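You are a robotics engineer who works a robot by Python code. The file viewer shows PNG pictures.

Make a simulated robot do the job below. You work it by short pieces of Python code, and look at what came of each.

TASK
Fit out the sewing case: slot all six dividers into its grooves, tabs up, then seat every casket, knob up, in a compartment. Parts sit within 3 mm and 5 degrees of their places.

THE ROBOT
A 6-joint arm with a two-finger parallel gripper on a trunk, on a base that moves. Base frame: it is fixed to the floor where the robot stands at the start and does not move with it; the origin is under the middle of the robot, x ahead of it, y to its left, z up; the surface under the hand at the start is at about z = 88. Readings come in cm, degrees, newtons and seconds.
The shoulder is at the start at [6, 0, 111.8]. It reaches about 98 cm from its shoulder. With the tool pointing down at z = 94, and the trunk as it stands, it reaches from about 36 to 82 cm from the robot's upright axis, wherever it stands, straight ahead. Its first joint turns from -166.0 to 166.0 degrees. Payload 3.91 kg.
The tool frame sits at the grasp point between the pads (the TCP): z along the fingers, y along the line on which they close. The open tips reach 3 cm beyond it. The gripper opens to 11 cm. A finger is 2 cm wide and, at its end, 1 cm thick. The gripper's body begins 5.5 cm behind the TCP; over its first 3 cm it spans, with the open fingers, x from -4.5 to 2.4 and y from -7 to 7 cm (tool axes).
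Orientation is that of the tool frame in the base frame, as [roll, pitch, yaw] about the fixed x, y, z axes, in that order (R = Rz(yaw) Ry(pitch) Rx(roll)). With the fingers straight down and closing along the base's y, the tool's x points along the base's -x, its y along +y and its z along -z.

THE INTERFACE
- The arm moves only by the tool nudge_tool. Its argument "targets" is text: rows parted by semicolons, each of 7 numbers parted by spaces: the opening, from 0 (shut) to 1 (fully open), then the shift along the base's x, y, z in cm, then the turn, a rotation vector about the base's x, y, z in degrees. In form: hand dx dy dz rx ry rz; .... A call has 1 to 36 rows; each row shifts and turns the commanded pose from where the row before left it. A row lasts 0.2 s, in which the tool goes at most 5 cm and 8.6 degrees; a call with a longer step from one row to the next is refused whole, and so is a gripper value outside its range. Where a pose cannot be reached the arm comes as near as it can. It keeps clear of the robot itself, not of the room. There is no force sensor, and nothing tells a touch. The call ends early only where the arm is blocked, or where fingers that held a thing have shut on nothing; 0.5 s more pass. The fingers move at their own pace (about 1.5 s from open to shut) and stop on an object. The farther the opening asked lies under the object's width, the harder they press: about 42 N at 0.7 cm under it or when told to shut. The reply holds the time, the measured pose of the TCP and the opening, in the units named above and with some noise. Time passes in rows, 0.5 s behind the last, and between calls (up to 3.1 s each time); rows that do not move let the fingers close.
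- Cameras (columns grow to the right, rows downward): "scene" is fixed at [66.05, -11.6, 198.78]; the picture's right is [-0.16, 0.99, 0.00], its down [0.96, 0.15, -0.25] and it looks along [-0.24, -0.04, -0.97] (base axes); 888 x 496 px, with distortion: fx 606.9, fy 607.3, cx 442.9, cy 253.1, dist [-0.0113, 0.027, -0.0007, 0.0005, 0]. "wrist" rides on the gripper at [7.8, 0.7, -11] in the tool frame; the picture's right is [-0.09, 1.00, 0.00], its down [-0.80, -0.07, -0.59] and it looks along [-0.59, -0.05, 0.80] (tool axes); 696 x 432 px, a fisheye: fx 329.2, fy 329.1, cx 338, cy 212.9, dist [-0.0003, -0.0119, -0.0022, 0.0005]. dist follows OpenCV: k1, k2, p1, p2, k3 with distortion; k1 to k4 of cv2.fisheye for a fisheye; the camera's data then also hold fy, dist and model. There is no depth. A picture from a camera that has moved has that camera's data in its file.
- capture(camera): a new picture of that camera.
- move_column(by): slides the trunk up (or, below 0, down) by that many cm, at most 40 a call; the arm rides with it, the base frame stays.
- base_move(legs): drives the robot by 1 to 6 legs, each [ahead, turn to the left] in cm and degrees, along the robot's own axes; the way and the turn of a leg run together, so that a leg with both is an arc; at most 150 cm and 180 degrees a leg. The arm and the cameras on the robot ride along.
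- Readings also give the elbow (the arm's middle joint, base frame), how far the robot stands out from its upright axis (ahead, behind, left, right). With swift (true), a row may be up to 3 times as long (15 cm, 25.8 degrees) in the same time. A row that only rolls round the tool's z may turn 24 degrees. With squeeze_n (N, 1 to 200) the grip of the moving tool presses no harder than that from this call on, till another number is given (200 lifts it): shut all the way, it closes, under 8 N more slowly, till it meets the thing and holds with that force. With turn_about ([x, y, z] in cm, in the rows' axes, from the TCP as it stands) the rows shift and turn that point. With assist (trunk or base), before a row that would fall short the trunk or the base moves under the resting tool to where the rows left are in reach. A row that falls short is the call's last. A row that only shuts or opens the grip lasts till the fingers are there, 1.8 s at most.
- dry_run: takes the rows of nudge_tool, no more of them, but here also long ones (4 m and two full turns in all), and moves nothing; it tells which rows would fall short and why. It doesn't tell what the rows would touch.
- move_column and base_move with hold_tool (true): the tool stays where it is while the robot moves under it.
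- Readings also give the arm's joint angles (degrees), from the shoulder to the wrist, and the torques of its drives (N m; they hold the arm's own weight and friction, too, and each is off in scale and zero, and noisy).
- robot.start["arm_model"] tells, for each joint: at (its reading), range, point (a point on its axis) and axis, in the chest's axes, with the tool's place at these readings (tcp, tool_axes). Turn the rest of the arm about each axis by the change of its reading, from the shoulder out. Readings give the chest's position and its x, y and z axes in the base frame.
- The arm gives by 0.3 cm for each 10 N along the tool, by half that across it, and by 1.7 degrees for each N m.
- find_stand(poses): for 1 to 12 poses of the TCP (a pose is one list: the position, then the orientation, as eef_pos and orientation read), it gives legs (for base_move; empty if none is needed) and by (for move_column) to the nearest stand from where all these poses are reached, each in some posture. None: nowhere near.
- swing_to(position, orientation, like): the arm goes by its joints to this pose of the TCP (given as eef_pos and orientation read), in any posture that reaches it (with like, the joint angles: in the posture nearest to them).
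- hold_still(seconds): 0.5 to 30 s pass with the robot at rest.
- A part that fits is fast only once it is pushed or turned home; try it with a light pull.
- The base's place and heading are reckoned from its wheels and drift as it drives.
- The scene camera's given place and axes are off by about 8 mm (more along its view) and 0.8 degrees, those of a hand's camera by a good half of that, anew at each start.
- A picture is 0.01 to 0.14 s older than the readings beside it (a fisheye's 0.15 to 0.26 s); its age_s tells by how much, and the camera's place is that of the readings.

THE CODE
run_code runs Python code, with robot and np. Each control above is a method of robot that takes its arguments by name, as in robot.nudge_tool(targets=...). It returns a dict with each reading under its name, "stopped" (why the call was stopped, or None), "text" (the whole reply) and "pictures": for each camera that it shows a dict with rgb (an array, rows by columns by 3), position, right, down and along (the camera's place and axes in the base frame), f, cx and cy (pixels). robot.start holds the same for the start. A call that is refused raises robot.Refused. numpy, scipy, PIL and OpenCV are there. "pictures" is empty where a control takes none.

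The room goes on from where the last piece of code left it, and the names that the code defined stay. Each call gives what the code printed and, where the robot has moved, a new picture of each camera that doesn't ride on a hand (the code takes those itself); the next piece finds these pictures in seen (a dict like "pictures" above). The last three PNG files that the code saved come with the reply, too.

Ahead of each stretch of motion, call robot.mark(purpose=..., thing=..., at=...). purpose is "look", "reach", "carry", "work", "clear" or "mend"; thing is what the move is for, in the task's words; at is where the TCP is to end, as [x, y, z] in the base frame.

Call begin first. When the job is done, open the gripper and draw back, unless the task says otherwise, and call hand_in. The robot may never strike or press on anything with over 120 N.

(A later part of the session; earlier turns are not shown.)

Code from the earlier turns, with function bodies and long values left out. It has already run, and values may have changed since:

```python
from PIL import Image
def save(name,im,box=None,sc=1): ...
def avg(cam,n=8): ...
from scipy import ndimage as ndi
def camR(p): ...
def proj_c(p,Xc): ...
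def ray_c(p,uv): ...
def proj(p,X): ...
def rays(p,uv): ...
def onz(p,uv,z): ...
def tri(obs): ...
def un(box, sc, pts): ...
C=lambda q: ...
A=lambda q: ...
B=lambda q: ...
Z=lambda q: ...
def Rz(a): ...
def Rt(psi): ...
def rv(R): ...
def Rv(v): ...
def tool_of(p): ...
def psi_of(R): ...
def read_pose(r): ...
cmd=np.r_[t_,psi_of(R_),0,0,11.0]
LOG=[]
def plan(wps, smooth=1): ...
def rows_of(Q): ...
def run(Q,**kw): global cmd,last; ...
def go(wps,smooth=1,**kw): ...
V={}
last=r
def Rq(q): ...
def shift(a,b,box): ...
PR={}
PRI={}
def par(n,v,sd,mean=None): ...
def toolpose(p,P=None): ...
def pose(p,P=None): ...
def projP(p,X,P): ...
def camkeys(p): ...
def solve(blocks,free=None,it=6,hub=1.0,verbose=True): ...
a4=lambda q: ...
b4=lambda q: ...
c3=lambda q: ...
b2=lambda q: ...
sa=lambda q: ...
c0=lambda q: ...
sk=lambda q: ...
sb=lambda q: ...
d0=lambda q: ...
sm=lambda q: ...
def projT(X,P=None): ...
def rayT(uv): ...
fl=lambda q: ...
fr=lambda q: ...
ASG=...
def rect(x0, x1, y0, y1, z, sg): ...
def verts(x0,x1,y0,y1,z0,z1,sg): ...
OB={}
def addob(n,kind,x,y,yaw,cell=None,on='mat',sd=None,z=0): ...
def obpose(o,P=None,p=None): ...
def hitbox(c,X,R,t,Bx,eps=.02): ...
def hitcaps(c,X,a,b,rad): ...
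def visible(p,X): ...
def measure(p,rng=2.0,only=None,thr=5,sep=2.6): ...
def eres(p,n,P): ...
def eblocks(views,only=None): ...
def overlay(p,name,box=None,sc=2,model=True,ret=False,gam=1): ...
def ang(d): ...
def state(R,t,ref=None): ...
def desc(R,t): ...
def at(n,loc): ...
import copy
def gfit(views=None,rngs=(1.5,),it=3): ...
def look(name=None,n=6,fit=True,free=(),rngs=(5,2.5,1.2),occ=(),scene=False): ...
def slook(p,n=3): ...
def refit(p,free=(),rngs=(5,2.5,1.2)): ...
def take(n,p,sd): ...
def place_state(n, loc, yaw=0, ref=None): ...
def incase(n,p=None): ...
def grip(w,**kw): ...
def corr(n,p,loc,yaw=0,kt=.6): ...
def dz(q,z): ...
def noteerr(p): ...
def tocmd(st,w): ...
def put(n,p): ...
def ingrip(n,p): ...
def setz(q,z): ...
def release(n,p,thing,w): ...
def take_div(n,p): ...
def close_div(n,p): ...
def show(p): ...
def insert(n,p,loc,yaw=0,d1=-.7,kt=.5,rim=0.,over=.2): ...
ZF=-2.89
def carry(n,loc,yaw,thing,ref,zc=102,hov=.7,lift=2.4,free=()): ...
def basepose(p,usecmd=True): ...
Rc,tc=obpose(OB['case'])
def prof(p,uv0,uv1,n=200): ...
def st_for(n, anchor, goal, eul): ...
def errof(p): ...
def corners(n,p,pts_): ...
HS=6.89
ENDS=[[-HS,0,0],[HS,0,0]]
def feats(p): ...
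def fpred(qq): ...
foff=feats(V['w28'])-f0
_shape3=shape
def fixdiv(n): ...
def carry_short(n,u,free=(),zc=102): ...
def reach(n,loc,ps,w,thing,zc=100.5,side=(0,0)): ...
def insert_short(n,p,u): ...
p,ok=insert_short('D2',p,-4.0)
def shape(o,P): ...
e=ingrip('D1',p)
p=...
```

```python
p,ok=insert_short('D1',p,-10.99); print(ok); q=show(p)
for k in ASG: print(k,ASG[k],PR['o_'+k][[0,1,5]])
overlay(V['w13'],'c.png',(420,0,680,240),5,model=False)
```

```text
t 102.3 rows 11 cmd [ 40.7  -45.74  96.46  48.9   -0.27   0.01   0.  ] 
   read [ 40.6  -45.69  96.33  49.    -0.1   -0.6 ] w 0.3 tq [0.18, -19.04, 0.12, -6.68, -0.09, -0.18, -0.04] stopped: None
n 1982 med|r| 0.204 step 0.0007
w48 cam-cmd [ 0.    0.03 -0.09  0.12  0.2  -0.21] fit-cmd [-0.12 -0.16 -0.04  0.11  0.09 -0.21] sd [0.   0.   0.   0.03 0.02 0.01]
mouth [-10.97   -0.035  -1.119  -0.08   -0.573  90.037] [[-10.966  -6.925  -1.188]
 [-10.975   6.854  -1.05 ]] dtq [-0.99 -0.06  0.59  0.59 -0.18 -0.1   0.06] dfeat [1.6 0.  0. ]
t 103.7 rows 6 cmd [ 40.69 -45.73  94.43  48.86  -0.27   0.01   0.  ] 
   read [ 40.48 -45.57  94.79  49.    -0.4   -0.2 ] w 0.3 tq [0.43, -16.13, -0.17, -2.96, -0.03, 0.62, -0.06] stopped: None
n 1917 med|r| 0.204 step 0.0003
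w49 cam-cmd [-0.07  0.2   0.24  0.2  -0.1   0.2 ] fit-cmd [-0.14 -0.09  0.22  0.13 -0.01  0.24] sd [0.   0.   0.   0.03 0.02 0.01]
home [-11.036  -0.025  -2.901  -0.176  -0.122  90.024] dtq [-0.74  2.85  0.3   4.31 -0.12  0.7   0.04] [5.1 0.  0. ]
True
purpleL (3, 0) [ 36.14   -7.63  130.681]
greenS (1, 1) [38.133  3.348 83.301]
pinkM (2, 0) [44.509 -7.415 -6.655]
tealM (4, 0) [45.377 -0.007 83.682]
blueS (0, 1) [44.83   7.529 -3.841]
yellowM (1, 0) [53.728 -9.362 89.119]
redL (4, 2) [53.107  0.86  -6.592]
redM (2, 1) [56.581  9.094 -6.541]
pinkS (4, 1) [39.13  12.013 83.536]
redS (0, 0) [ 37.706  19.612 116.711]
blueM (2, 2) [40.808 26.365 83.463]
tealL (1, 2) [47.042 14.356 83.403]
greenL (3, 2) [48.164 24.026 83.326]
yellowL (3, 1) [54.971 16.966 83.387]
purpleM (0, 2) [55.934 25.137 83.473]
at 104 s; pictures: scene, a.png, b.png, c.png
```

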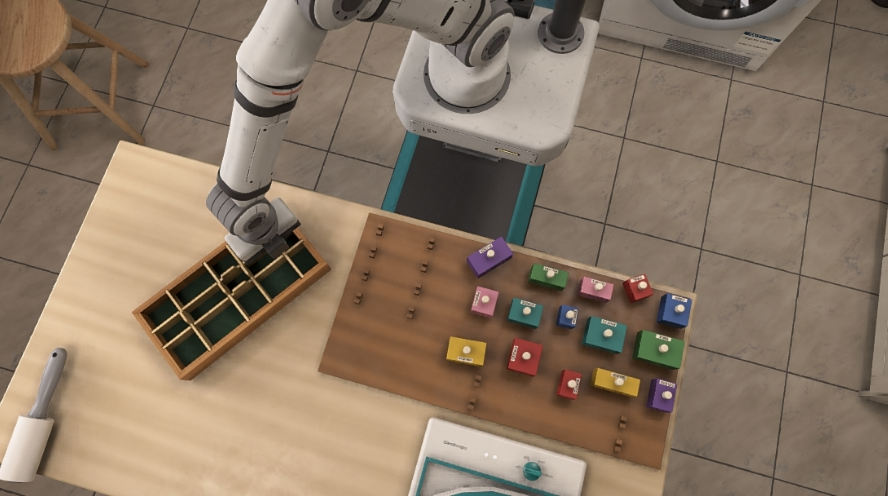

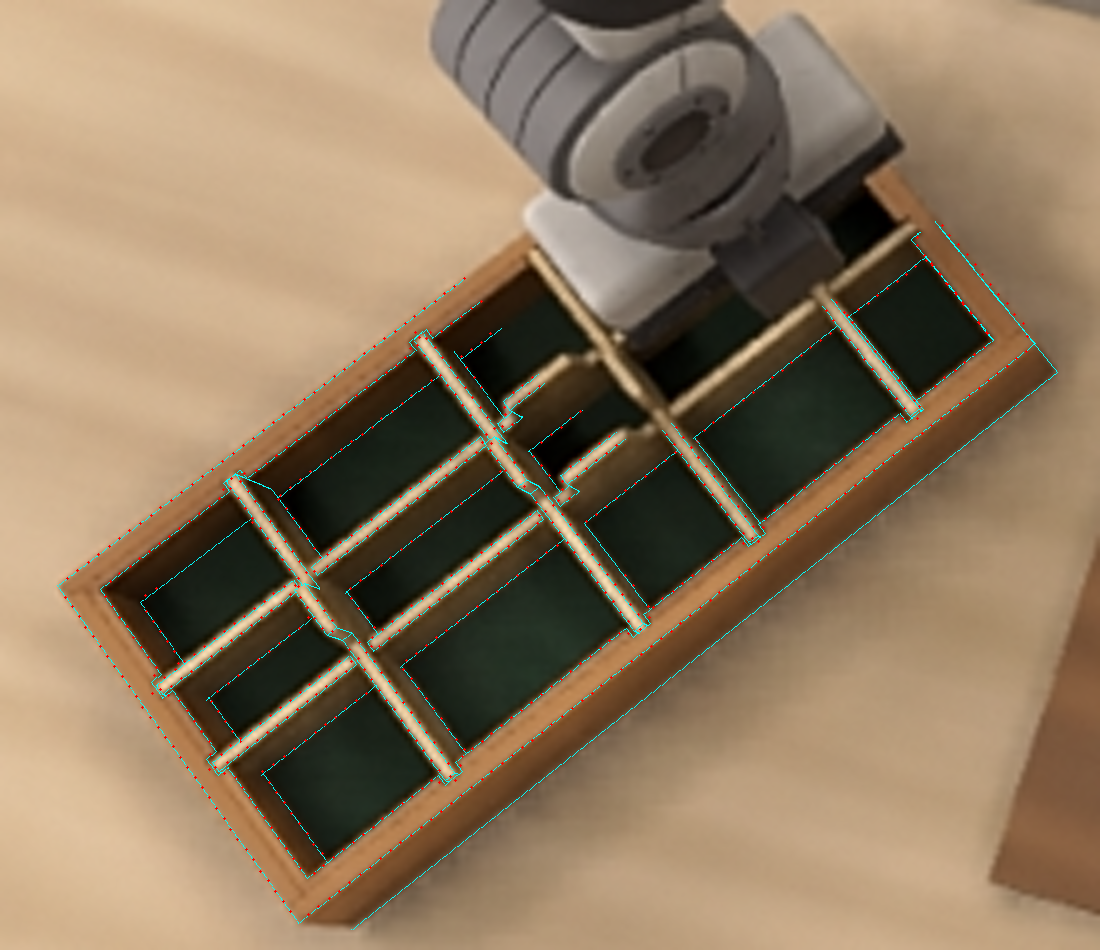

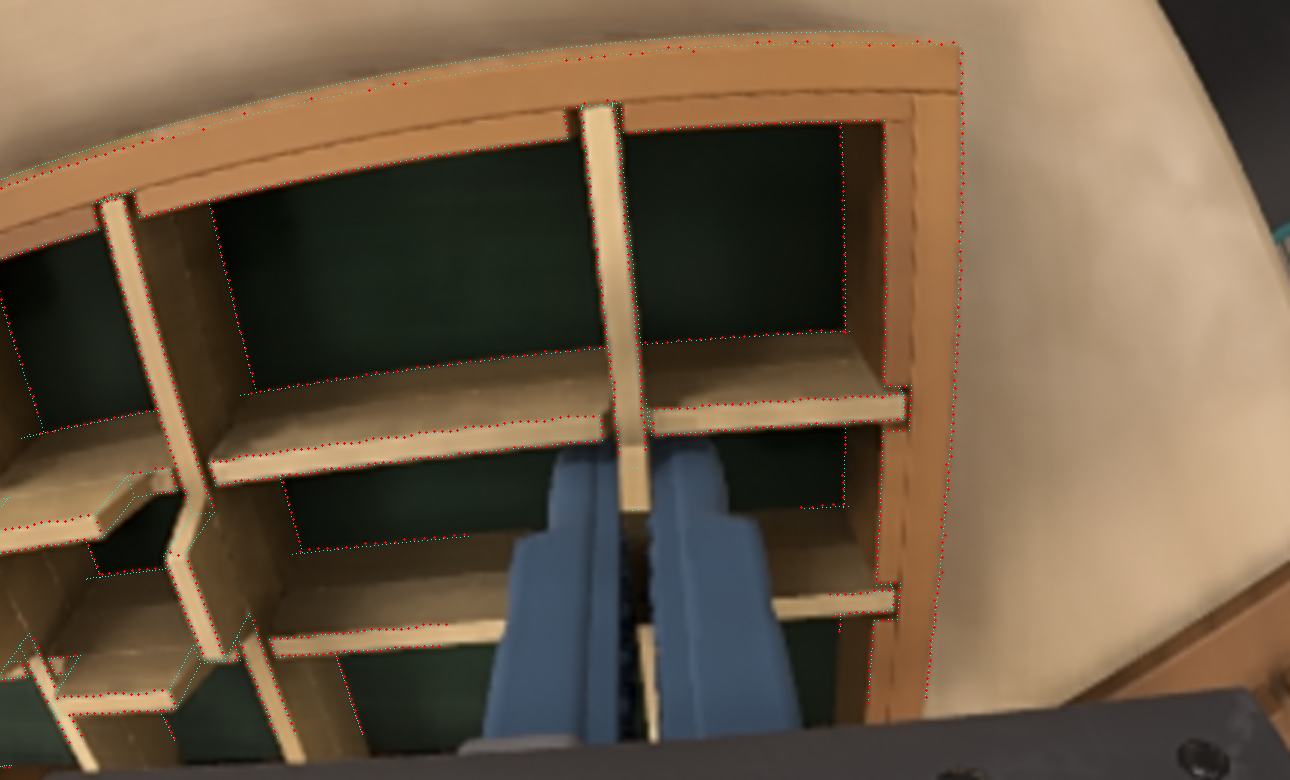

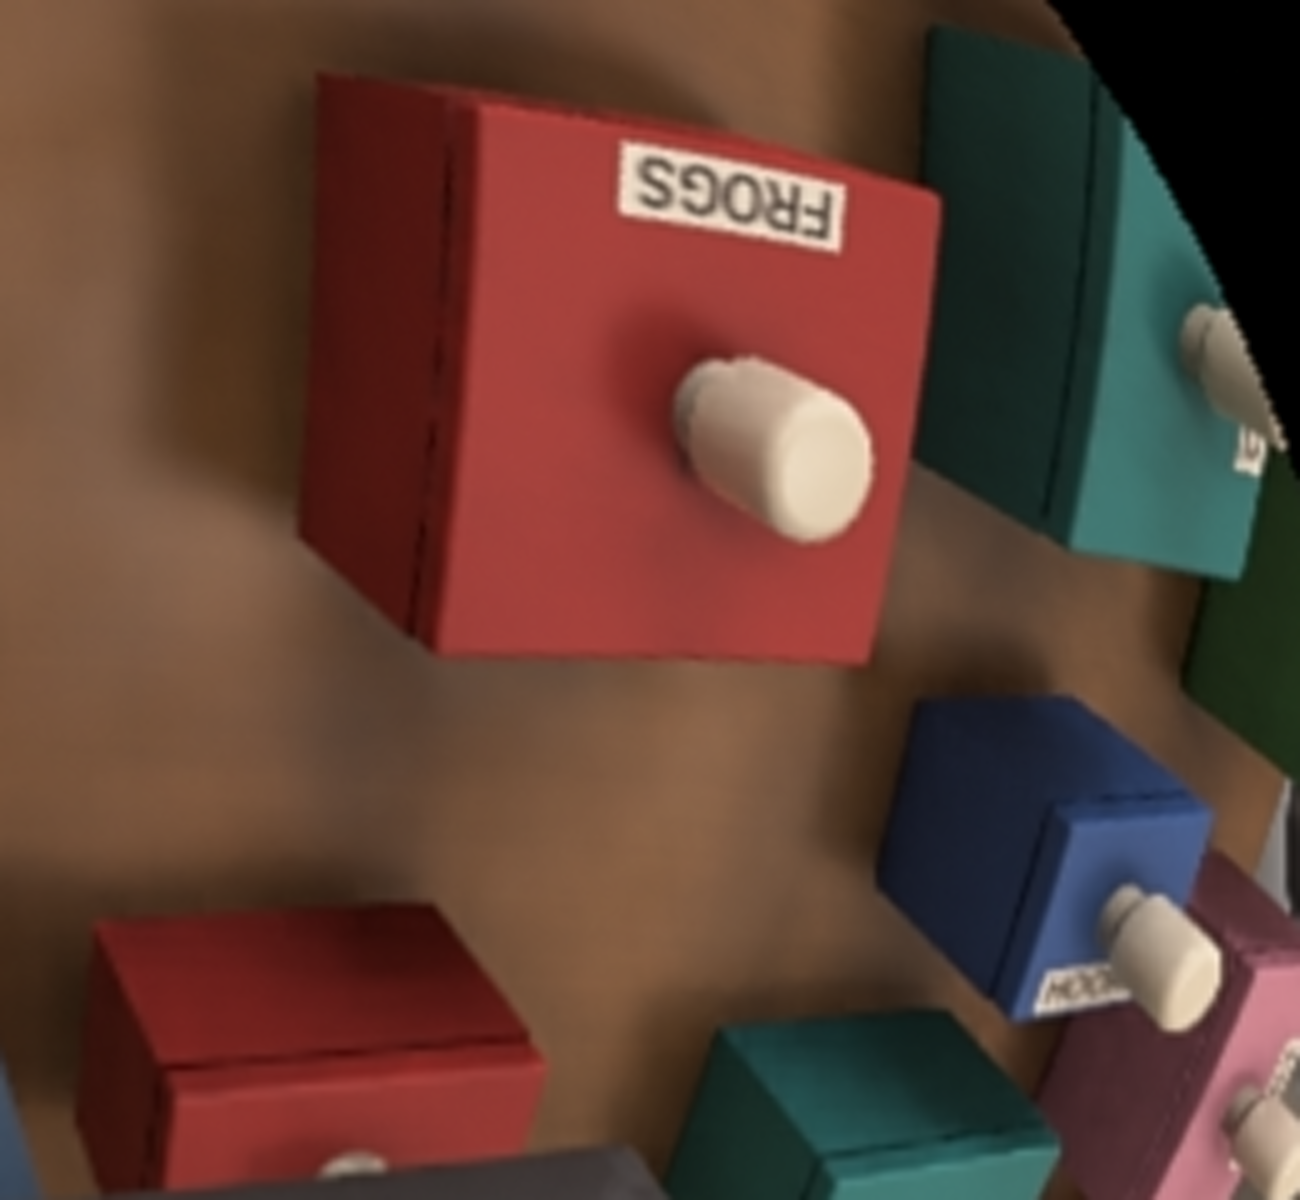

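```python
release('D1',p,'short divider',2.2)
DIV=['D1c','D2c','D3c','D4c','L1c','L2c']
def lockdiv():
    for n in DIV:
        q=PR['o_'+n]; q[2]=.07; q[4]=0
        PRI['o_'+n]=(q.copy(),np.array([.025,.025,0,.4,0,.1]))
lockdiv()
def bounds(cell,h=2.89):
    i,j=cell; us=[-15,-11,-4,1,9,15]; vs=[-6.75,-2.25,1.25,6.75]; uc=(us[i]+us[i+1])/2; vc=(vs[j]+vs[j+1])/2; a,b=PR['cdim'][:2]
    U=lambda k:corners(DIV[k],None,[[vc,0,h]])[0,0]; Vv=lambda k:corners(DIV[4+k],None,[[uc,0,h]])[0,1]
    return np.array([[-a if i==0 else U(i-1)+.2,a if i==4 else U(i)-.2],[-b if j==0 else Vv(j-1)+.2,b if j==2 else Vv(j)-.2]])
def gaps(n,p):
    i,j=OB[n]['cell']; a=PR['cl'][i]/2; b=PR['cw'][j]/2; c=corners(n,p,[[x,y,0] for x in(-a,a) for y in(-b,b)]); B_=bounds((i,j))
    return np.array([c[:,0].min()-B_[0,0],B_[0,1]-c[:,0].max(),c[:,1].min()-B_[1,0],B_[1,1]-c[:,1].max()])
def reach_c(n,k=90):
    yc=PR['o_case'][5]; y=PR['o_'+n][5]; y2=yc+(y-yc+90)%180-90
    PR['o_'+n][5]=y2; PRI['o_'+n][0][5]+=y2-y
    if abs(y2-y)>1:
        for v in V.values(): v.get('meas',{}).pop(n,None)
    p=reach(n,[0,0,6.85],y2+k,3.0,'casket',zc=100.6); return p
def close_c(n,p):
    e=ingrip(n,p); take(n,p,[.12,.05,.05,.5,.7,1.5])
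    sh=np.array([e[0] if abs(e[0])>.2 else 0,e[1],0])
    move=abs(e[1])>.08 or abs(e[0])>.2
    for a in (PR['o_'+n+'h'],PRI['o_'+n+'h'][0]): a[0]-=sh[0]; a[1]=0
    if move:
        q=cmd.copy(); q[:3]+=Rz(cmd[3])@sh; q[6]=2.2; q2=q.copy(); q2[6]=0
        r=run(np.array([cmd,q,q2]))
    else: r=grip(0)
    return .8<r['width']<1.45 and not r['stopped']
p=reach_c('purpleL'); overlay(p,'c.png',(180,40,520,260),4)
```

```text
t 104.4 rows 1 cmd [ 40.69 -45.73  94.43  48.86  -0.27   0.01   2.2 ] 
   read [ 40.3  -45.4   94.31  49.    -0.4   -0.2 ] w 2.2 tq [0.12, -20.04, 0.06, -6.82, 0.04, -0.03, -0.06] stopped: None
t 108.0 rows 16 cmd [36.14 -7.54 95.54 40.65 -0.05  0.31  3.  ] 
   read [35.89 -7.47 95.35 40.9  -0.1   0.2 ] w 2.88 tq [-0.71, -13.56, 0.25, -4.11, 0.07, 0.02, -0.07] stopped: None
n 174 med|r| 0.299 step 0.0011
w51 cam-cmd [-0.29  0.25 -0.03  0.32  0.11  0.28] fit-cmd [-0.3   0.03 -0.09  0.4   0.05  0.41] sd [0.01 0.01 0.02 0.09 0.1  0.06]
in grip [  0.184  -0.268  -6.885   0.308   0.099 -90.371]
at 108 s; pictures: scene, c.png
```

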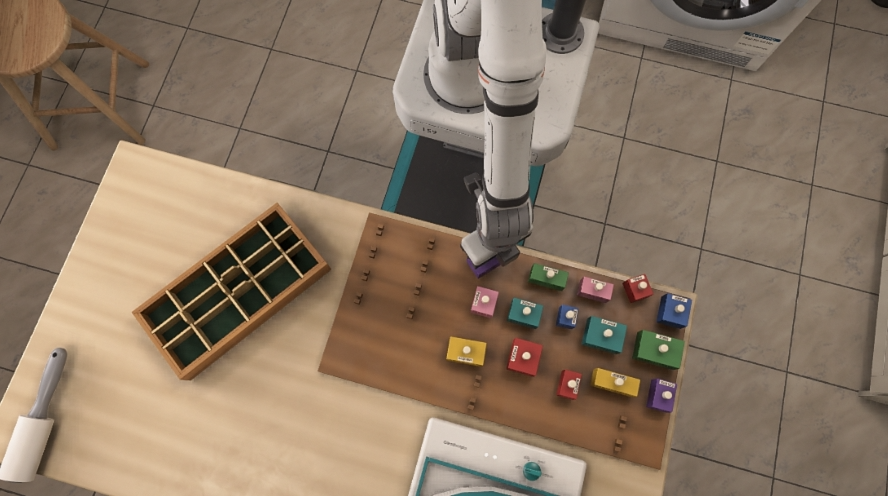

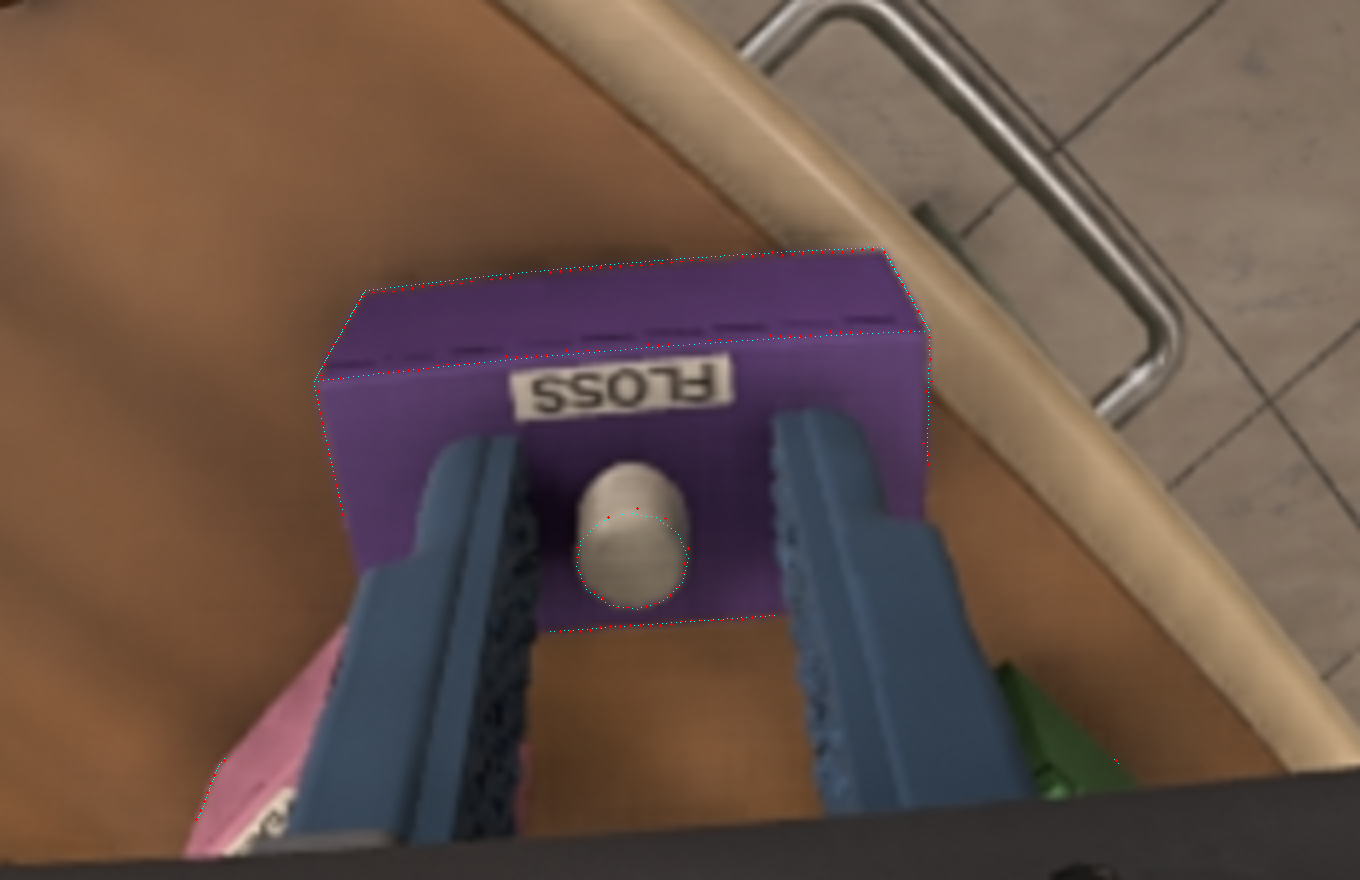

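```python
_shape4=shape
def shape(o,P):
    E,Bx=_shape4(o,P)
    if o['kind']=='cask' and o['on']=='tool':
        a=(np.arange(12)+.5)*30+P['o_'+o['name']][5]; E[-12:,6]=np.where(np.cos(np.radians(a))>.5,1,9)
    return E,Bx
def tabbed(cell): return cell[1]==1 or cell[0]==2
def quiet(f,*a,**k):
    import io,contextlib
    with contextlib.redirect_stdout(io.StringIO()): return f(*a,**k)
def lookc(n,tag,extra=()):
    p=quiet(look,free=[n+'h'],n=5,rngs=(6,3,1.5))
    quiet(refit,p,[n+'h',*DIV,*extra],(2,1.2)); lockdiv()
    rs={k:round(float(np.median(np.abs(eres(p,k,PR)))),2) for k in(n+'h','case')}
    print(tag,p['name'],'pose',np.round(incase(n+'h',p),2),'gaps',np.round(gaps(n+'h',p),2),'res',rs,len(p['meas'][n+'h']['ei']),len(p['meas']['case']['ei']),'\n    hand',np.round(PR['o_'+n+'h'],2),'err',np.round(errof(p),2))
    return p
def carry_c(n,extra=(),zc=103.5):
    cell=ASG[n]; loc=bounds(cell).mean(1); hov=1.95 if tabbed(cell) else .7
    tg=tocmd(place_state(n,[*loc,hov],0),0)
    robot.mark(purpose='carry',thing='casket',at=(tg[:3]+[0,0,ZF-hov]).tolist())
    r=go([(setz(cmd,zc),2.8),(setz(tg,max(zc,tg[2]+2.9)),4.9),(tg,1.25)])
    if r['stopped'] or r['width']<.8: raise RuntimeError('carry failed')
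    p=lookc(n,'hover',extra); noteerr(p); return p
n='purpleL'
if close_c(n,p):
    p=carry_c(n); overlay(p,'b.png',(160,20,540,260),3.5)
    for d in DIV: print(d,incase(d))
    print(bounds(ASG[n]))
```

```text
in hand purpleL [  0.184  -0.268  -6.885   0.308   0.099 -90.371]
t 108.8 rows 2 cmd [36.32 -7.75 95.54 40.65 -0.05  0.31  0.  ] 
   read [35.88 -7.5  95.36 40.9  -0.    0.1 ] w 1.15 tq [0.13, -13.97, 0.04, -5.3, -0.13, 0.0, -0.04] stopped: None
t 113.0 rows 19 cmd [ 50.08 -59.33  99.99  49.45  -0.13   0.59   0.  ] 
   read [ 49.86 -59.17  99.99  49.6   -0.1    0.4 ] w 1.15 tq [-0.32, -25.07, -0.08, -8.95, -0.02, 0.04, 0.01] stopped: None
hover w52 pose [ 4.85 -4.59  0.75  1.98 -0.13  0.17] gaps [-0.05  0.28  0.    0.19] res {'purpleLh': 0.23, 'case': 0.14} 177 559 
    hand [  0.24  -0.01  -6.8    2.24   0.14 -90.3 ] err [-0.22  0.01  0.02  0.08 -0.14 -0.33]
D1c [-11.02   -0.02   -2.909  -0.384  -0.     89.991]
D2c [-3.969 -0.024 -2.909 -0.133  0.    89.906]
D3c [ 0.97  -0.09  -2.909  0.525  0.    89.891]
D4c [ 9.019 -0.037 -2.909  0.604  0.    89.877]
L1c [-0.004 -2.253 -2.909 -0.261  0.     0.066]
L2c [-0.003  1.25  -2.909 -0.212  0.     0.074]
[[ 1.188  8.84 ]
 [-6.545 -2.434]]
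at 113 s; pictures: scene, b.png
```

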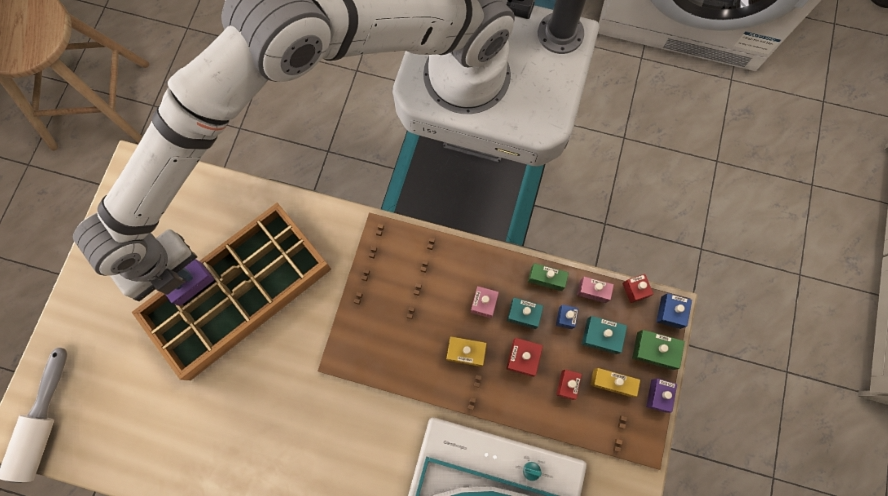

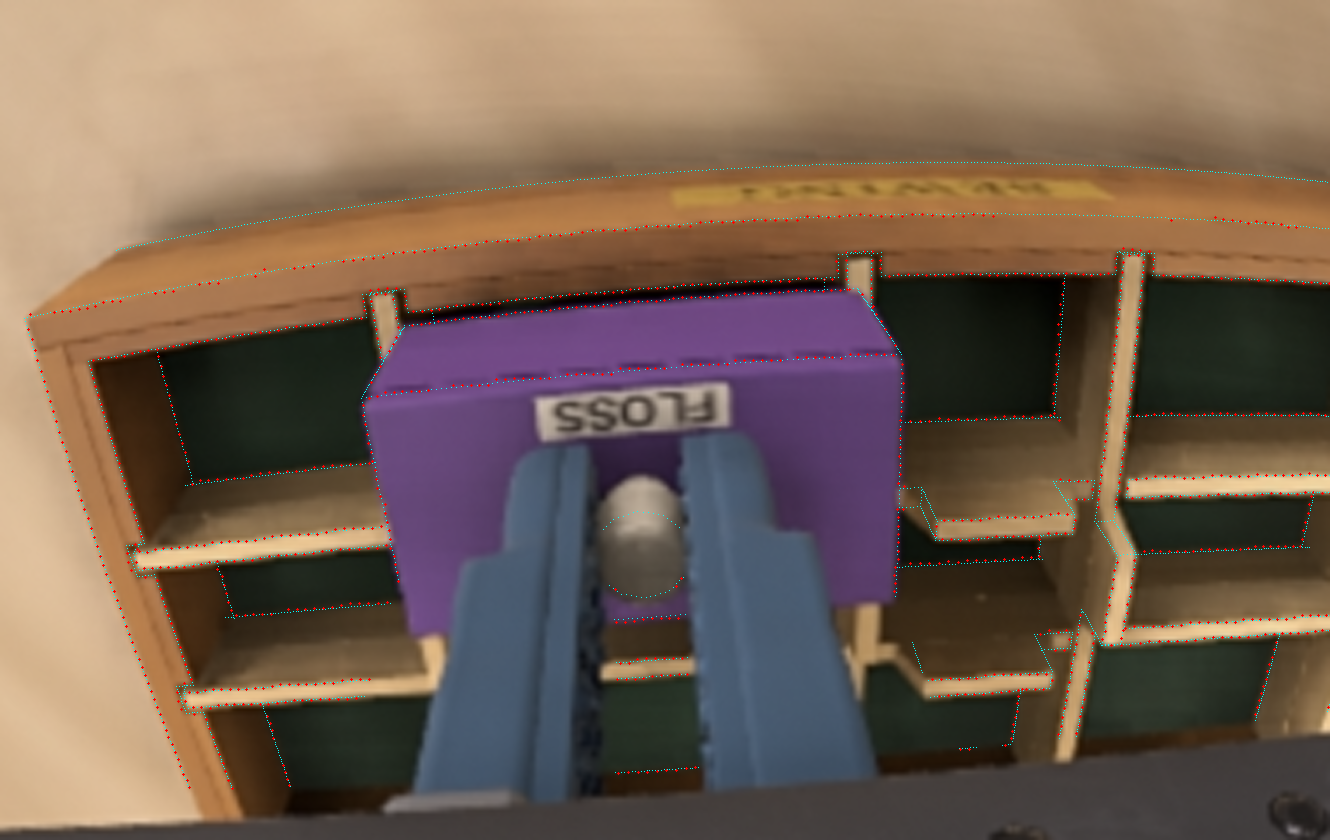

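```python
_measure=measure
def measure(p,rng=2.0,only=None,thr=5,sep=2.6):
    _measure(p,rng,only,thr,sep)
    if p['model']!='fisheye': return
    c=pose(p)[1]
    for n in list(p['meas']):
        if OB[n]['kind']!='cask': continue
        m=p['meas'][n]; E=shape(OB[n],PR)[0][m['ei']]; R,t=obpose(OB[n],PR,p); co=(c-t)@R
        d=E[:,3:5]-E[:,:2]; out=(d[:,1]*(co[0]-E[:,0])-d[:,0]*(co[1]-E[:,1]))>0
        keep=~((E[:,6]==2)&out)
        if keep.sum(): p['meas'][n]={k:v[keep] for k,v in m.items()}
        else: p['meas'].pop(n)
pg=V['w51']; refit(pg,(),(1.5,1.2)); print(ingrip(n,pg))
PR['o_purpleLh'][:]=PRI['o_purpleLh'][0]
refit(p,[n+'h'],(3,1.5,1.2)); print(incase(n+'h',p),gaps(n+'h',p))
Image.fromarray(np.vstack([overlay(v,'',(245,90,435,210),6,ret=True) for v in(pg,p)])).save('b.png')
```

```text
n 140 med|r| 0.359 step 0.0015
w51 cam-cmd [-0.29  0.25 -0.03  0.32  0.11  0.28] fit-cmd [-0.31  0.03 -0.09  0.41  0.    0.38] sd [0.01 0.01 0.02 0.09 0.1  0.06]
[  0.189  -0.267  -6.887   0.276   0.147 -90.378]
n 1499 med|r| 0.236 step 0.0071
w52 cam-cmd [-0.17  0.19  0.11  0.17 -0.08  0.04] fit-cmd [-0.22  0.    0.02  0.09 -0.03  0.07] sd [0.01 0.   0.   0.02 0.03 0.01]
   purpleLh [  0.221  -0.008  -6.797   1.171   0.178 -90.368] [0.008 0.011 0.014 0.269 0.259 0.136]
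[ 4.849 -4.6    0.752  0.932 -0.088  0.103] [-0.048  0.283 -0.01   0.211]
at 113 s; pictures: b.png
```

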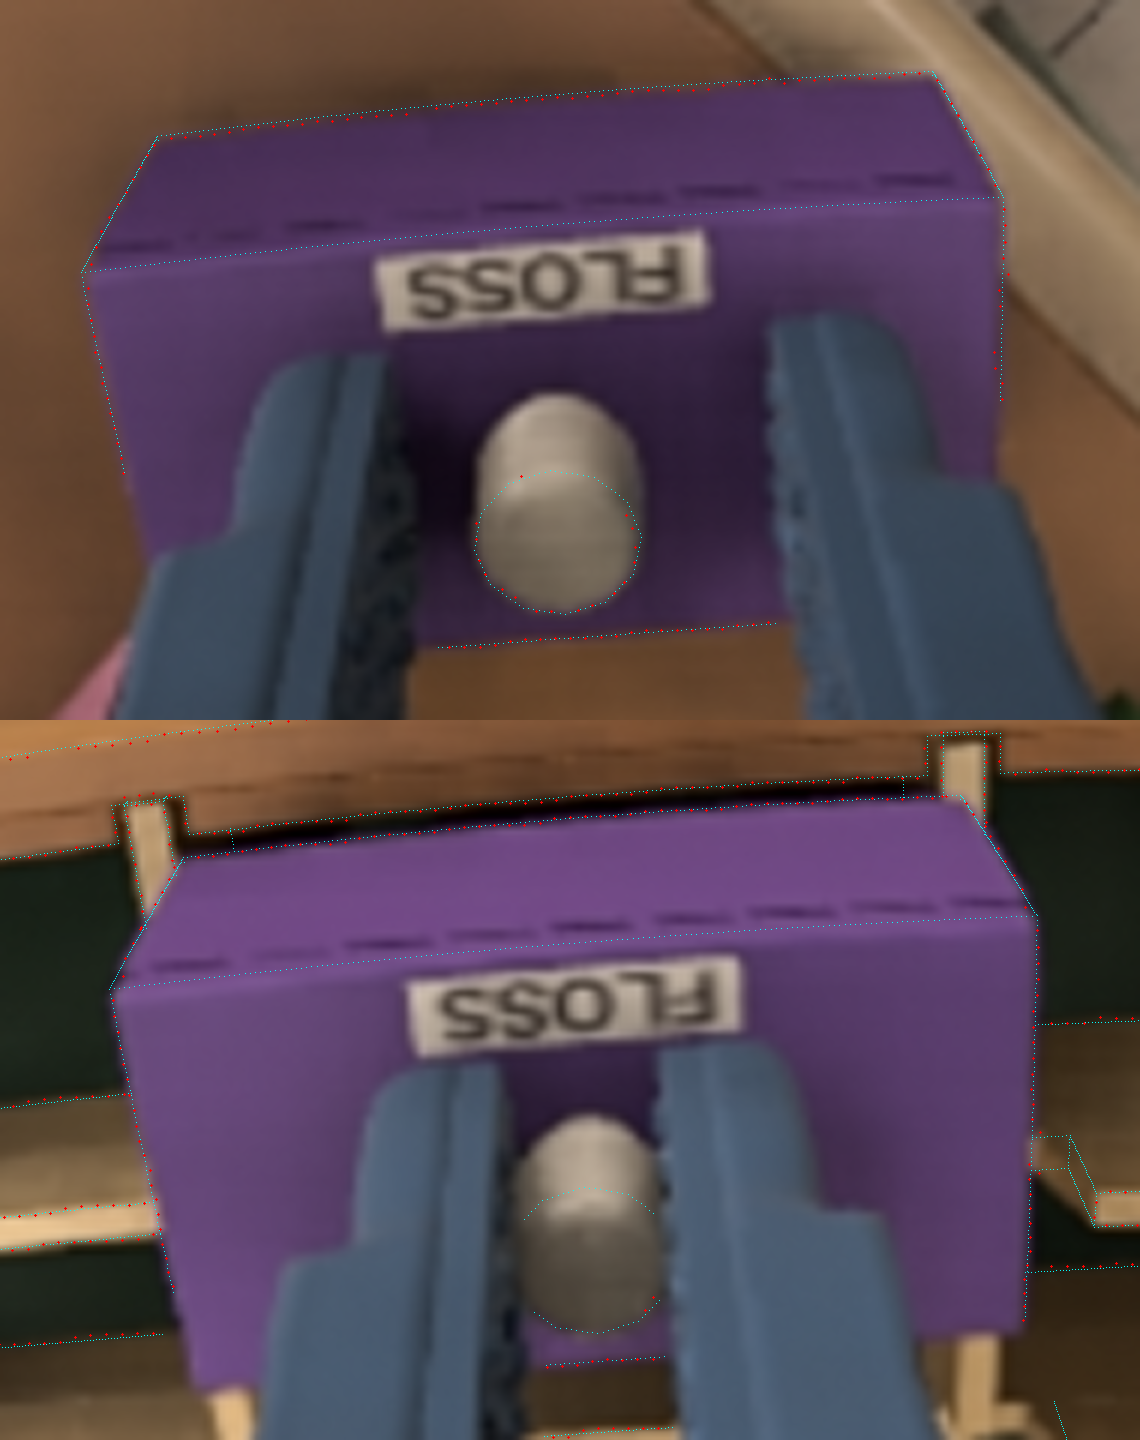

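```python
def setgam(p,g):
    p['_co']=[ndi.spline_filter(110*(np.clip(p['rgb'][...,c],0,255).astype(float)/110)**g/g**.3) for c in range(3)]
b0=PR['bias'].copy()
for g in(1.0,1.5,2.2):
    for v in(pg,p): setgam(v,g)
    for i in range(2):
        for v in(pg,p): measure(v,1.3)
        solve(eblocks([pg['name'],p['name']]),free=['bias','v_'+pg['name'],'v_'+p['name'],'o_'+n+'h'],verbose=i==1)
    print(g,PR['bias'],ingrip(n,pg),PR['o_'+n+'h'],incase(n+'h',p))
PR['bias'][:]=b0
for v in(pg,p): setgam(v,1.0)
```

```text
n 1641 med|r| 0.249 step 0.0019
1.0 [0.    0.072] [  0.187  -0.267  -6.885   0.268   0.136 -90.367] [  0.221  -0.008  -6.798   1.143   0.175 -90.352] [ 4.848 -4.6    0.752  0.901 -0.093  0.118]
n 1612 med|r| 0.248 step 0.0018
1.5 [ 0.    -0.047] [  0.192  -0.265  -6.892   0.273   0.13  -90.392] [  0.241  -0.007  -6.82    1.224   0.269 -90.359] [ 4.849 -4.577  0.733  0.946  0.01   0.117]
n 1571 med|r| 0.262 step 0.002
2.2 [ 0.    -0.153] [  0.194  -0.262  -6.9     0.275   0.127 -90.413] [  0.263  -0.006  -6.854   1.183   0.445 -90.444] [ 4.847 -4.553  0.701  0.892  0.193  0.035]
at 113 s; pictures: none, as the robot has not moved
```

```python
quiet(refit,p,[n+'h'],(1.5,1.2))
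ZC=-2.92
def stage(n,p,d,rim,kt=.5):
    loc=bounds(ASG[n]).mean(1); e0=incase(n+'h',p); h0=PR['o_'+n+'h'].copy(); tq0=np.array(last['joint torques'])
    tg=corr(n,p,[*loc,d],0,kt)
    r=go([(dz(tg,min(e0[2]-.05,rim+.4)-d),.25),(tg,.36)])
    p=lookc(n,'stage'); e=incase(n+'h',p); dt=np.array(r['joint torques'])-tq0; dh=PR['o_'+n+'h']-h0
    ok=not r['stopped'] and e[2]<rim-.25 and np.abs(dh[:3]).max()<.12 and np.abs(dh[3:5]).max()<1.6 and dt[1]<2.5 and abs(dt[0])<2.5 and gaps(n+'h',p).min()>-.06
    print('    dtq',np.round(dt,1),'OK' if ok else 'NOT ENTERED'); return p,ok
def seat(n,p):
    loc=bounds(ASG[n],1.5).mean(1); e=incase(n+'h',p); tq0=np.array(last['joint torques'])
    tg=corr(n,p,[*(loc*.7+e[:2]*.3),ZC-.1],0,0)
    r=go([(tg,.85)])
    p=lookc(n,'home'); e=incase(n+'h',p); print('    dtq',np.round(np.array(r['joint torques'])-tq0,1))
    return p,(e[2]<ZC+.2 and not r['stopped'])
def insert_c(n,p):
    kt=.5
    if tabbed(ASG[n]):
        p,ok=stage(n,p,.7,1.28); kt=.2
        if not ok: return p,False
    p,ok=stage(n,p,-.6,0,kt)
    if not ok: return p,False
    return seat(n,p)
p,ok=insert_c(n,p); print(ok); overlay(p,'b.png',(160,20,540,260),3)
```

```text
t 114.6 rows 7 cmd [ 50.32 -59.32  98.63  49.34  -0.08   1.06   0.  ] 
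   read [ 50.15 -59.21  98.56  49.5    0.1    0.6 ] w 1.15 tq [0.85, -25.41, -0.41, -9.23, -0.03, -0.08, -0.06] stopped: None
stage w53 pose [ 5.08 -4.43 -0.58 -0.36  0.24  0.17] gaps [0.2  0.05 0.15 0.06] res {'purpleLh': 0.19, 'case': 0.13} 79 542 
    hand [  0.18   0.    -6.8    0.26   0.21 -90.31] err [-0.09  0.    0.04  0.21  0.11 -0.44]
    dtq [ 1.2 -0.3 -0.3 -0.3 -0.  -0.1 -0.1] OK
t 115.9 rows 5 cmd [ 50.25 -59.31  96.19  49.17  -0.08   1.06   0.  ] 
   read [ 49.99 -59.05  96.45  49.7    0.1    0.4 ] w 1.15 tq [1.02, -22.04, -0.28, -6.75, -0.13, -0.71, -0.07] stopped: None
home w54 pose [ 5.01 -4.6  -2.78 -0.07  0.05  0.11] gaps [ 0.14  0.11 -0.01  0.22] res {'purpleLh': 0.18, 'case': 0.13} 55 483 
    hand [  0.07   0.01  -6.77   0.42   0.1  -90.38] err [-0.12 -0.02  0.25  0.39  0.04 -0.57]
    dtq [ 0.2  3.4  0.1  2.5 -0.1 -0.6 -0. ]
True
at 116 s; pictures: scene, b.png
```

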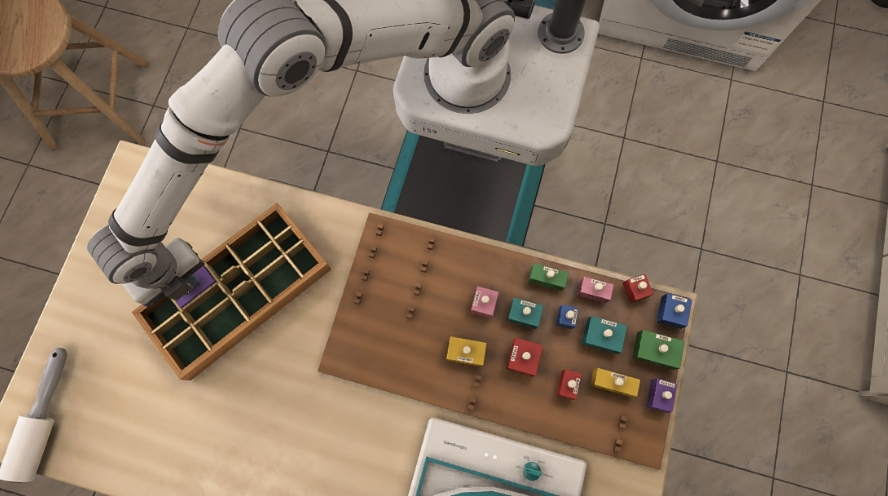

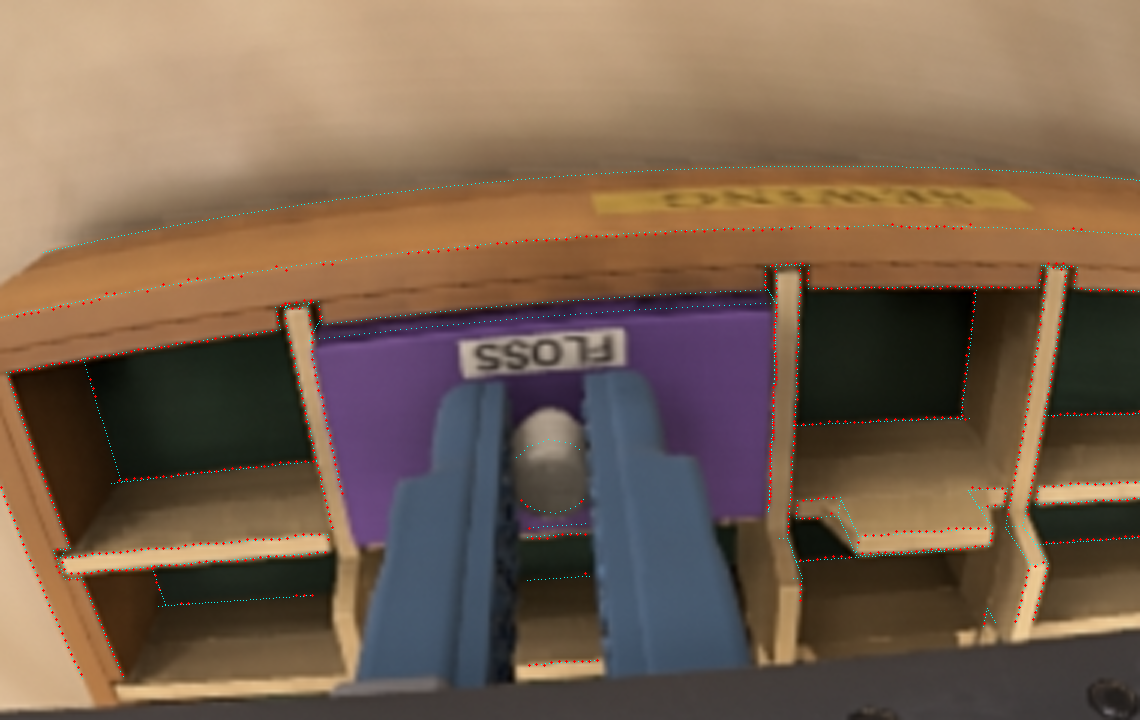

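```python
SLOW=[(V[k]['cmd'][:3].copy(),errof(V[k])) for k in('w16','w24','w35','w42','w48','w53')]
def slowerr(pos):
    ws=np.array([1/(np.linalg.norm(a[:2]-pos[:2])**2+25) for a,e in SLOW]); return ws@np.array([e for a,e in SLOW])/ws.sum()
PLACED=[]
def close_c(n,p):
    e=ingrip(n,p); quiet(take,n,p,[.08,.03,.012,.15,.15,1.5])
    sh=np.array([e[0] if abs(e[0])>.25 else 0,e[1],0])
    move=abs(e[1])>.12 or abs(e[0])>.25
    for a in (PR['o_'+n+'h'],PRI['o_'+n+'h'][0]): a[0]-=sh[0]; a[1]=0
    if move:
        q=cmd.copy(); q[:3]+=Rz(cmd[3])@sh; q[6]=2.2; q2=q.copy(); q2[6]=0
        r=run(np.array([cmd,q,q2]))
    else: r=grip(0)
    return .8<r['width']<1.45 and not r['stopped']
def lookc(n,tag,extra=()):
    hf=[n+'h'] if tag=='hover' else []
    p=quiet(look,free=hf,n=4,rngs=(7,3.5,1.5))
    quiet(refit,p,[*hf,*DIV,*extra],(2,1.2)); lockdiv()
    rs={k:(round(float(np.median(np.abs(eres(p,k,PR)))),2),len(p['meas'][k]['ei'])) for k in(n+'h','case') if k in p['meas']}
    print(tag,p['name'],'pose',np.round(incase(n+'h',p),2),'gaps',np.round(gaps(n+'h',p),2),'res',rs,'err',np.round(errof(p),2))
    if hf: print('    hand',np.round(PR['o_'+n+'h'],2))
    for k in extra: print('    ',k,np.round(incase(k),2),np.round(gaps(k,None),2))
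    return p
def run(Q,**kw):
    global cmd,last
    r=robot.nudge_tool(targets=rows_of(Q),**kw); last=r
    cmd=Q[-1].copy(); LOG.append((cmd.copy(),{k:v for k,v in r.items() if k!='pictures'}))
    print(' t',r['time'],'rows',len(Q)-1,'cmd',np.round(cmd[:4],2),'read-cmd',np.round(np.array(r['eef_pos'])-cmd[:3],2),'w',r['width'],'STOPPED: '+str(r['stopped']) if r['stopped'] else '')
    return r
def aim(n,p,d):
    loc=bounds(ASG[n]).mean(1); e0=incase(n+'h',p)
    tg=corr(n,p,[*loc,d],0,.5 if np.abs(e0[3:5]).max()>.8 else 0)
    tg[:2]+=np.clip(.25*(errof(p)-slowerr(cmd))[:2],-.04,.04)
    return tg,np.abs(loc-e0[:2]).max()
def stage(n,p,d,rim):
    tg,c=aim(n,p,d); z0=incase(n+'h',p)[2]
    if c>.13 and z0>rim+.3:
        r=go([(dz(tg,min(z0-.1,rim+.38)-d),.25)]); p=lookc(n,'near'); SLOW.append((cmd[:3].copy(),errof(p)))
        tg,c=aim(n,p,d); z0=incase(n+'h',p)[2]
    tq0=np.array(last['joint torques'])
    r=go([(dz(tg,min(z0-.05,rim+.4)-d),.25),(tg,.36)])
    p=lookc(n,'stage'); e=incase(n+'h',p); dt=np.array(r['joint torques'])-tq0
    ok=not r['stopped'] and e[2]<rim-.27 and dt[1]<2.5 and abs(dt[0])<2.5
    print('    dtq',np.round(dt,1),'OK' if ok else 'NOT ENTERED')
    if ok: SLOW.append((cmd[:3].copy(),errof(p)))
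    return p,ok
def insert_c(n,p):
    if tabbed(ASG[n]):
        p,ok=stage(n,p,.68,1.28)
        if not ok: return p,False
    p,ok=stage(n,p,-.6,0)
    if not ok: return p,False
    return seat(n,p)
def release_c(n,p):
    release(n,p,'casket',2.1); k='o_'+n+'c'; PR[k][2]=.07; PRI[k]=(PR[k].copy(),np.array([.06,.06,.04,.3,.3,.7])); PLACED.append(n+'c')
PR['o_purpleLh'][:]=[.19,0,-6.885,.27,.14,-90.37]; quiet(refit,p,(),(1.2,)); print(incase('purpleLh',p))
release_c(n,p)
n='tealM'; pg=reach_c(n); overlay(pg,'c.png',(180,40,520,260),3)
e=ingrip(n,pg)
if np.abs(e[:2]).max()<.55 and abs(e[2]+6.85)<.35 and close_c(n,pg):
    p=carry_c(n,PLACED[-1:]); overlay(p,'b.png',(160,20,540,260),3.5)
```

```text
[ 5.021 -4.485 -2.895 -0.215  0.09   0.12 ]
 t 116.7 rows 1 cmd [ 50.25 -59.31  96.19  49.17] read-cmd [-0.05  0.13  0.15] w 2.11 
 t 121.0 rows 20 cmd [45.52  0.02 95.46 -6.38] read-cmd [-0.45 -0.05 -0.11] w 3.02 
n 1063 med|r| 0.382 step 0.0011
w55 cam-cmd [-0.27  0.08 -0.06  0.3   0.31  0.18] fit-cmd [-0.4  -0.13  0.13  0.21  0.19  0.23] sd [0.   0.   0.   0.01 0.02 0.01]
in grip [  0.25    0.12   -7.029   0.02   -0.074 -90.146]
 t 121.9 rows 2 cmd [45.53  0.14 95.46 -6.38] read-cmd [-0.16  0.12  0.02] w 1.1 
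 t 126.8 rows 22 cmd [ 55.37 -63.98 100.18  49.23] read-cmd [-0.22  0.05 -0.19] w 1.1 
hover w56 pose [12.06 -4.51  0.5  -0.25  0.35 -1.03] gaps [0.11 0.   0.04 0.08] res {'tealMh': (0.22, 65), 'case': (0.14, 422)} err [-0.07 -0.11 -0.2   0.16  0.34  0.01]
    hand [  0.36  -0.07  -7.03   0.04  -0.04 -91.34]
     purpleLc [ 4.9  -4.43 -2.87  0.09 -0.24  0.19] [0.05 0.2  0.16 0.03]
at 127 s; pictures: scene, c.png, b.png
```

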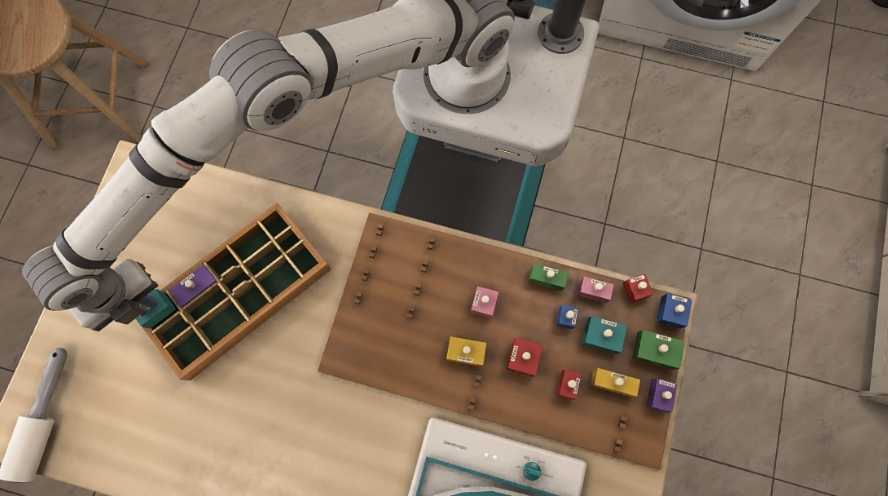

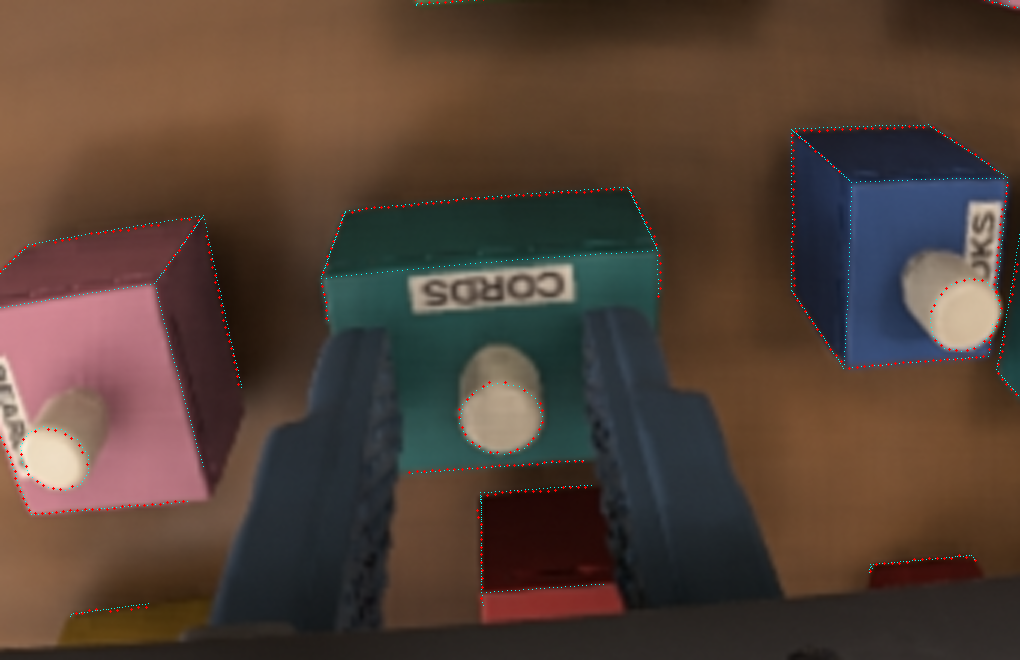

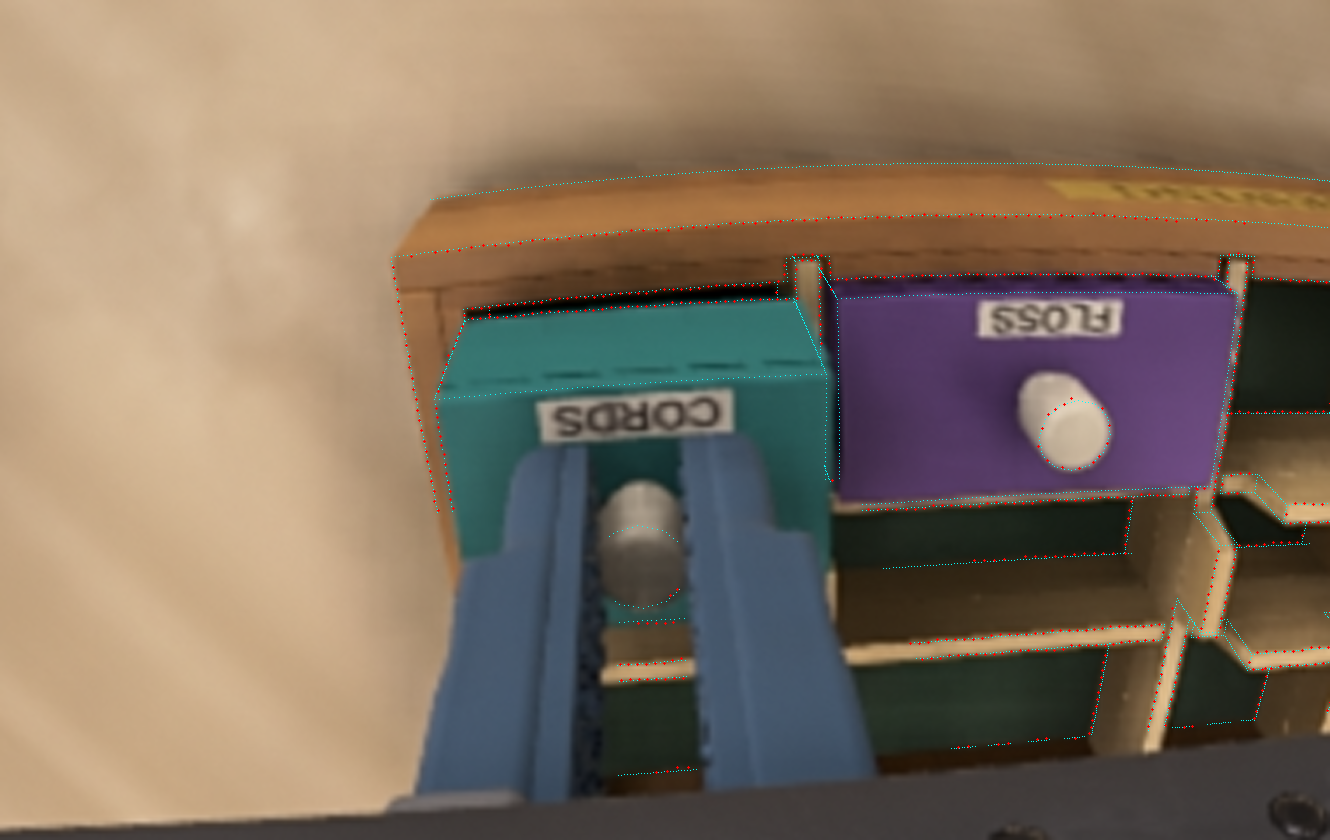

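```python
h=PR['o_'+n+'h'].copy(); pri=copy.deepcopy(PRI['o_'+n+'h'])
a=overlay(p,'',(270,90,415,205),7,ret=True,gam=.8)
PRI['o_'+n+'h']=(pri[0],np.array([.15,.1,.1,1,1,1.5]))
for i in range(2):
    measure(p,1.2,only=[n+'h'],sep=.3); sd=solve(eblocks([p['name']],only=[n+'h']),free=['o_'+n+'h'])
print(h,PR['o_'+n+'h'],sd,incase(n+'h',p))
b=overlay(p,'',(270,90,415,205),7,ret=True,gam=.8)
Image.fromarray(np.vstack([a,b])).save('b.png')
```

```text
n 65 med|r| 0.365 step 0.0015
n 66 med|r| 0.356 step 0.0183
[  0.358  -0.071  -7.026   0.041  -0.037 -91.344] [  0.334  -0.065  -6.924   0.769  -0.332 -91.455] {'o_tealMh': array([0.019, 0.019, 0.054, 0.441, 0.315, 0.234])} [12.054 -4.53   0.604  0.481  0.054 -1.139]
at 127 s; pictures: b.png
```

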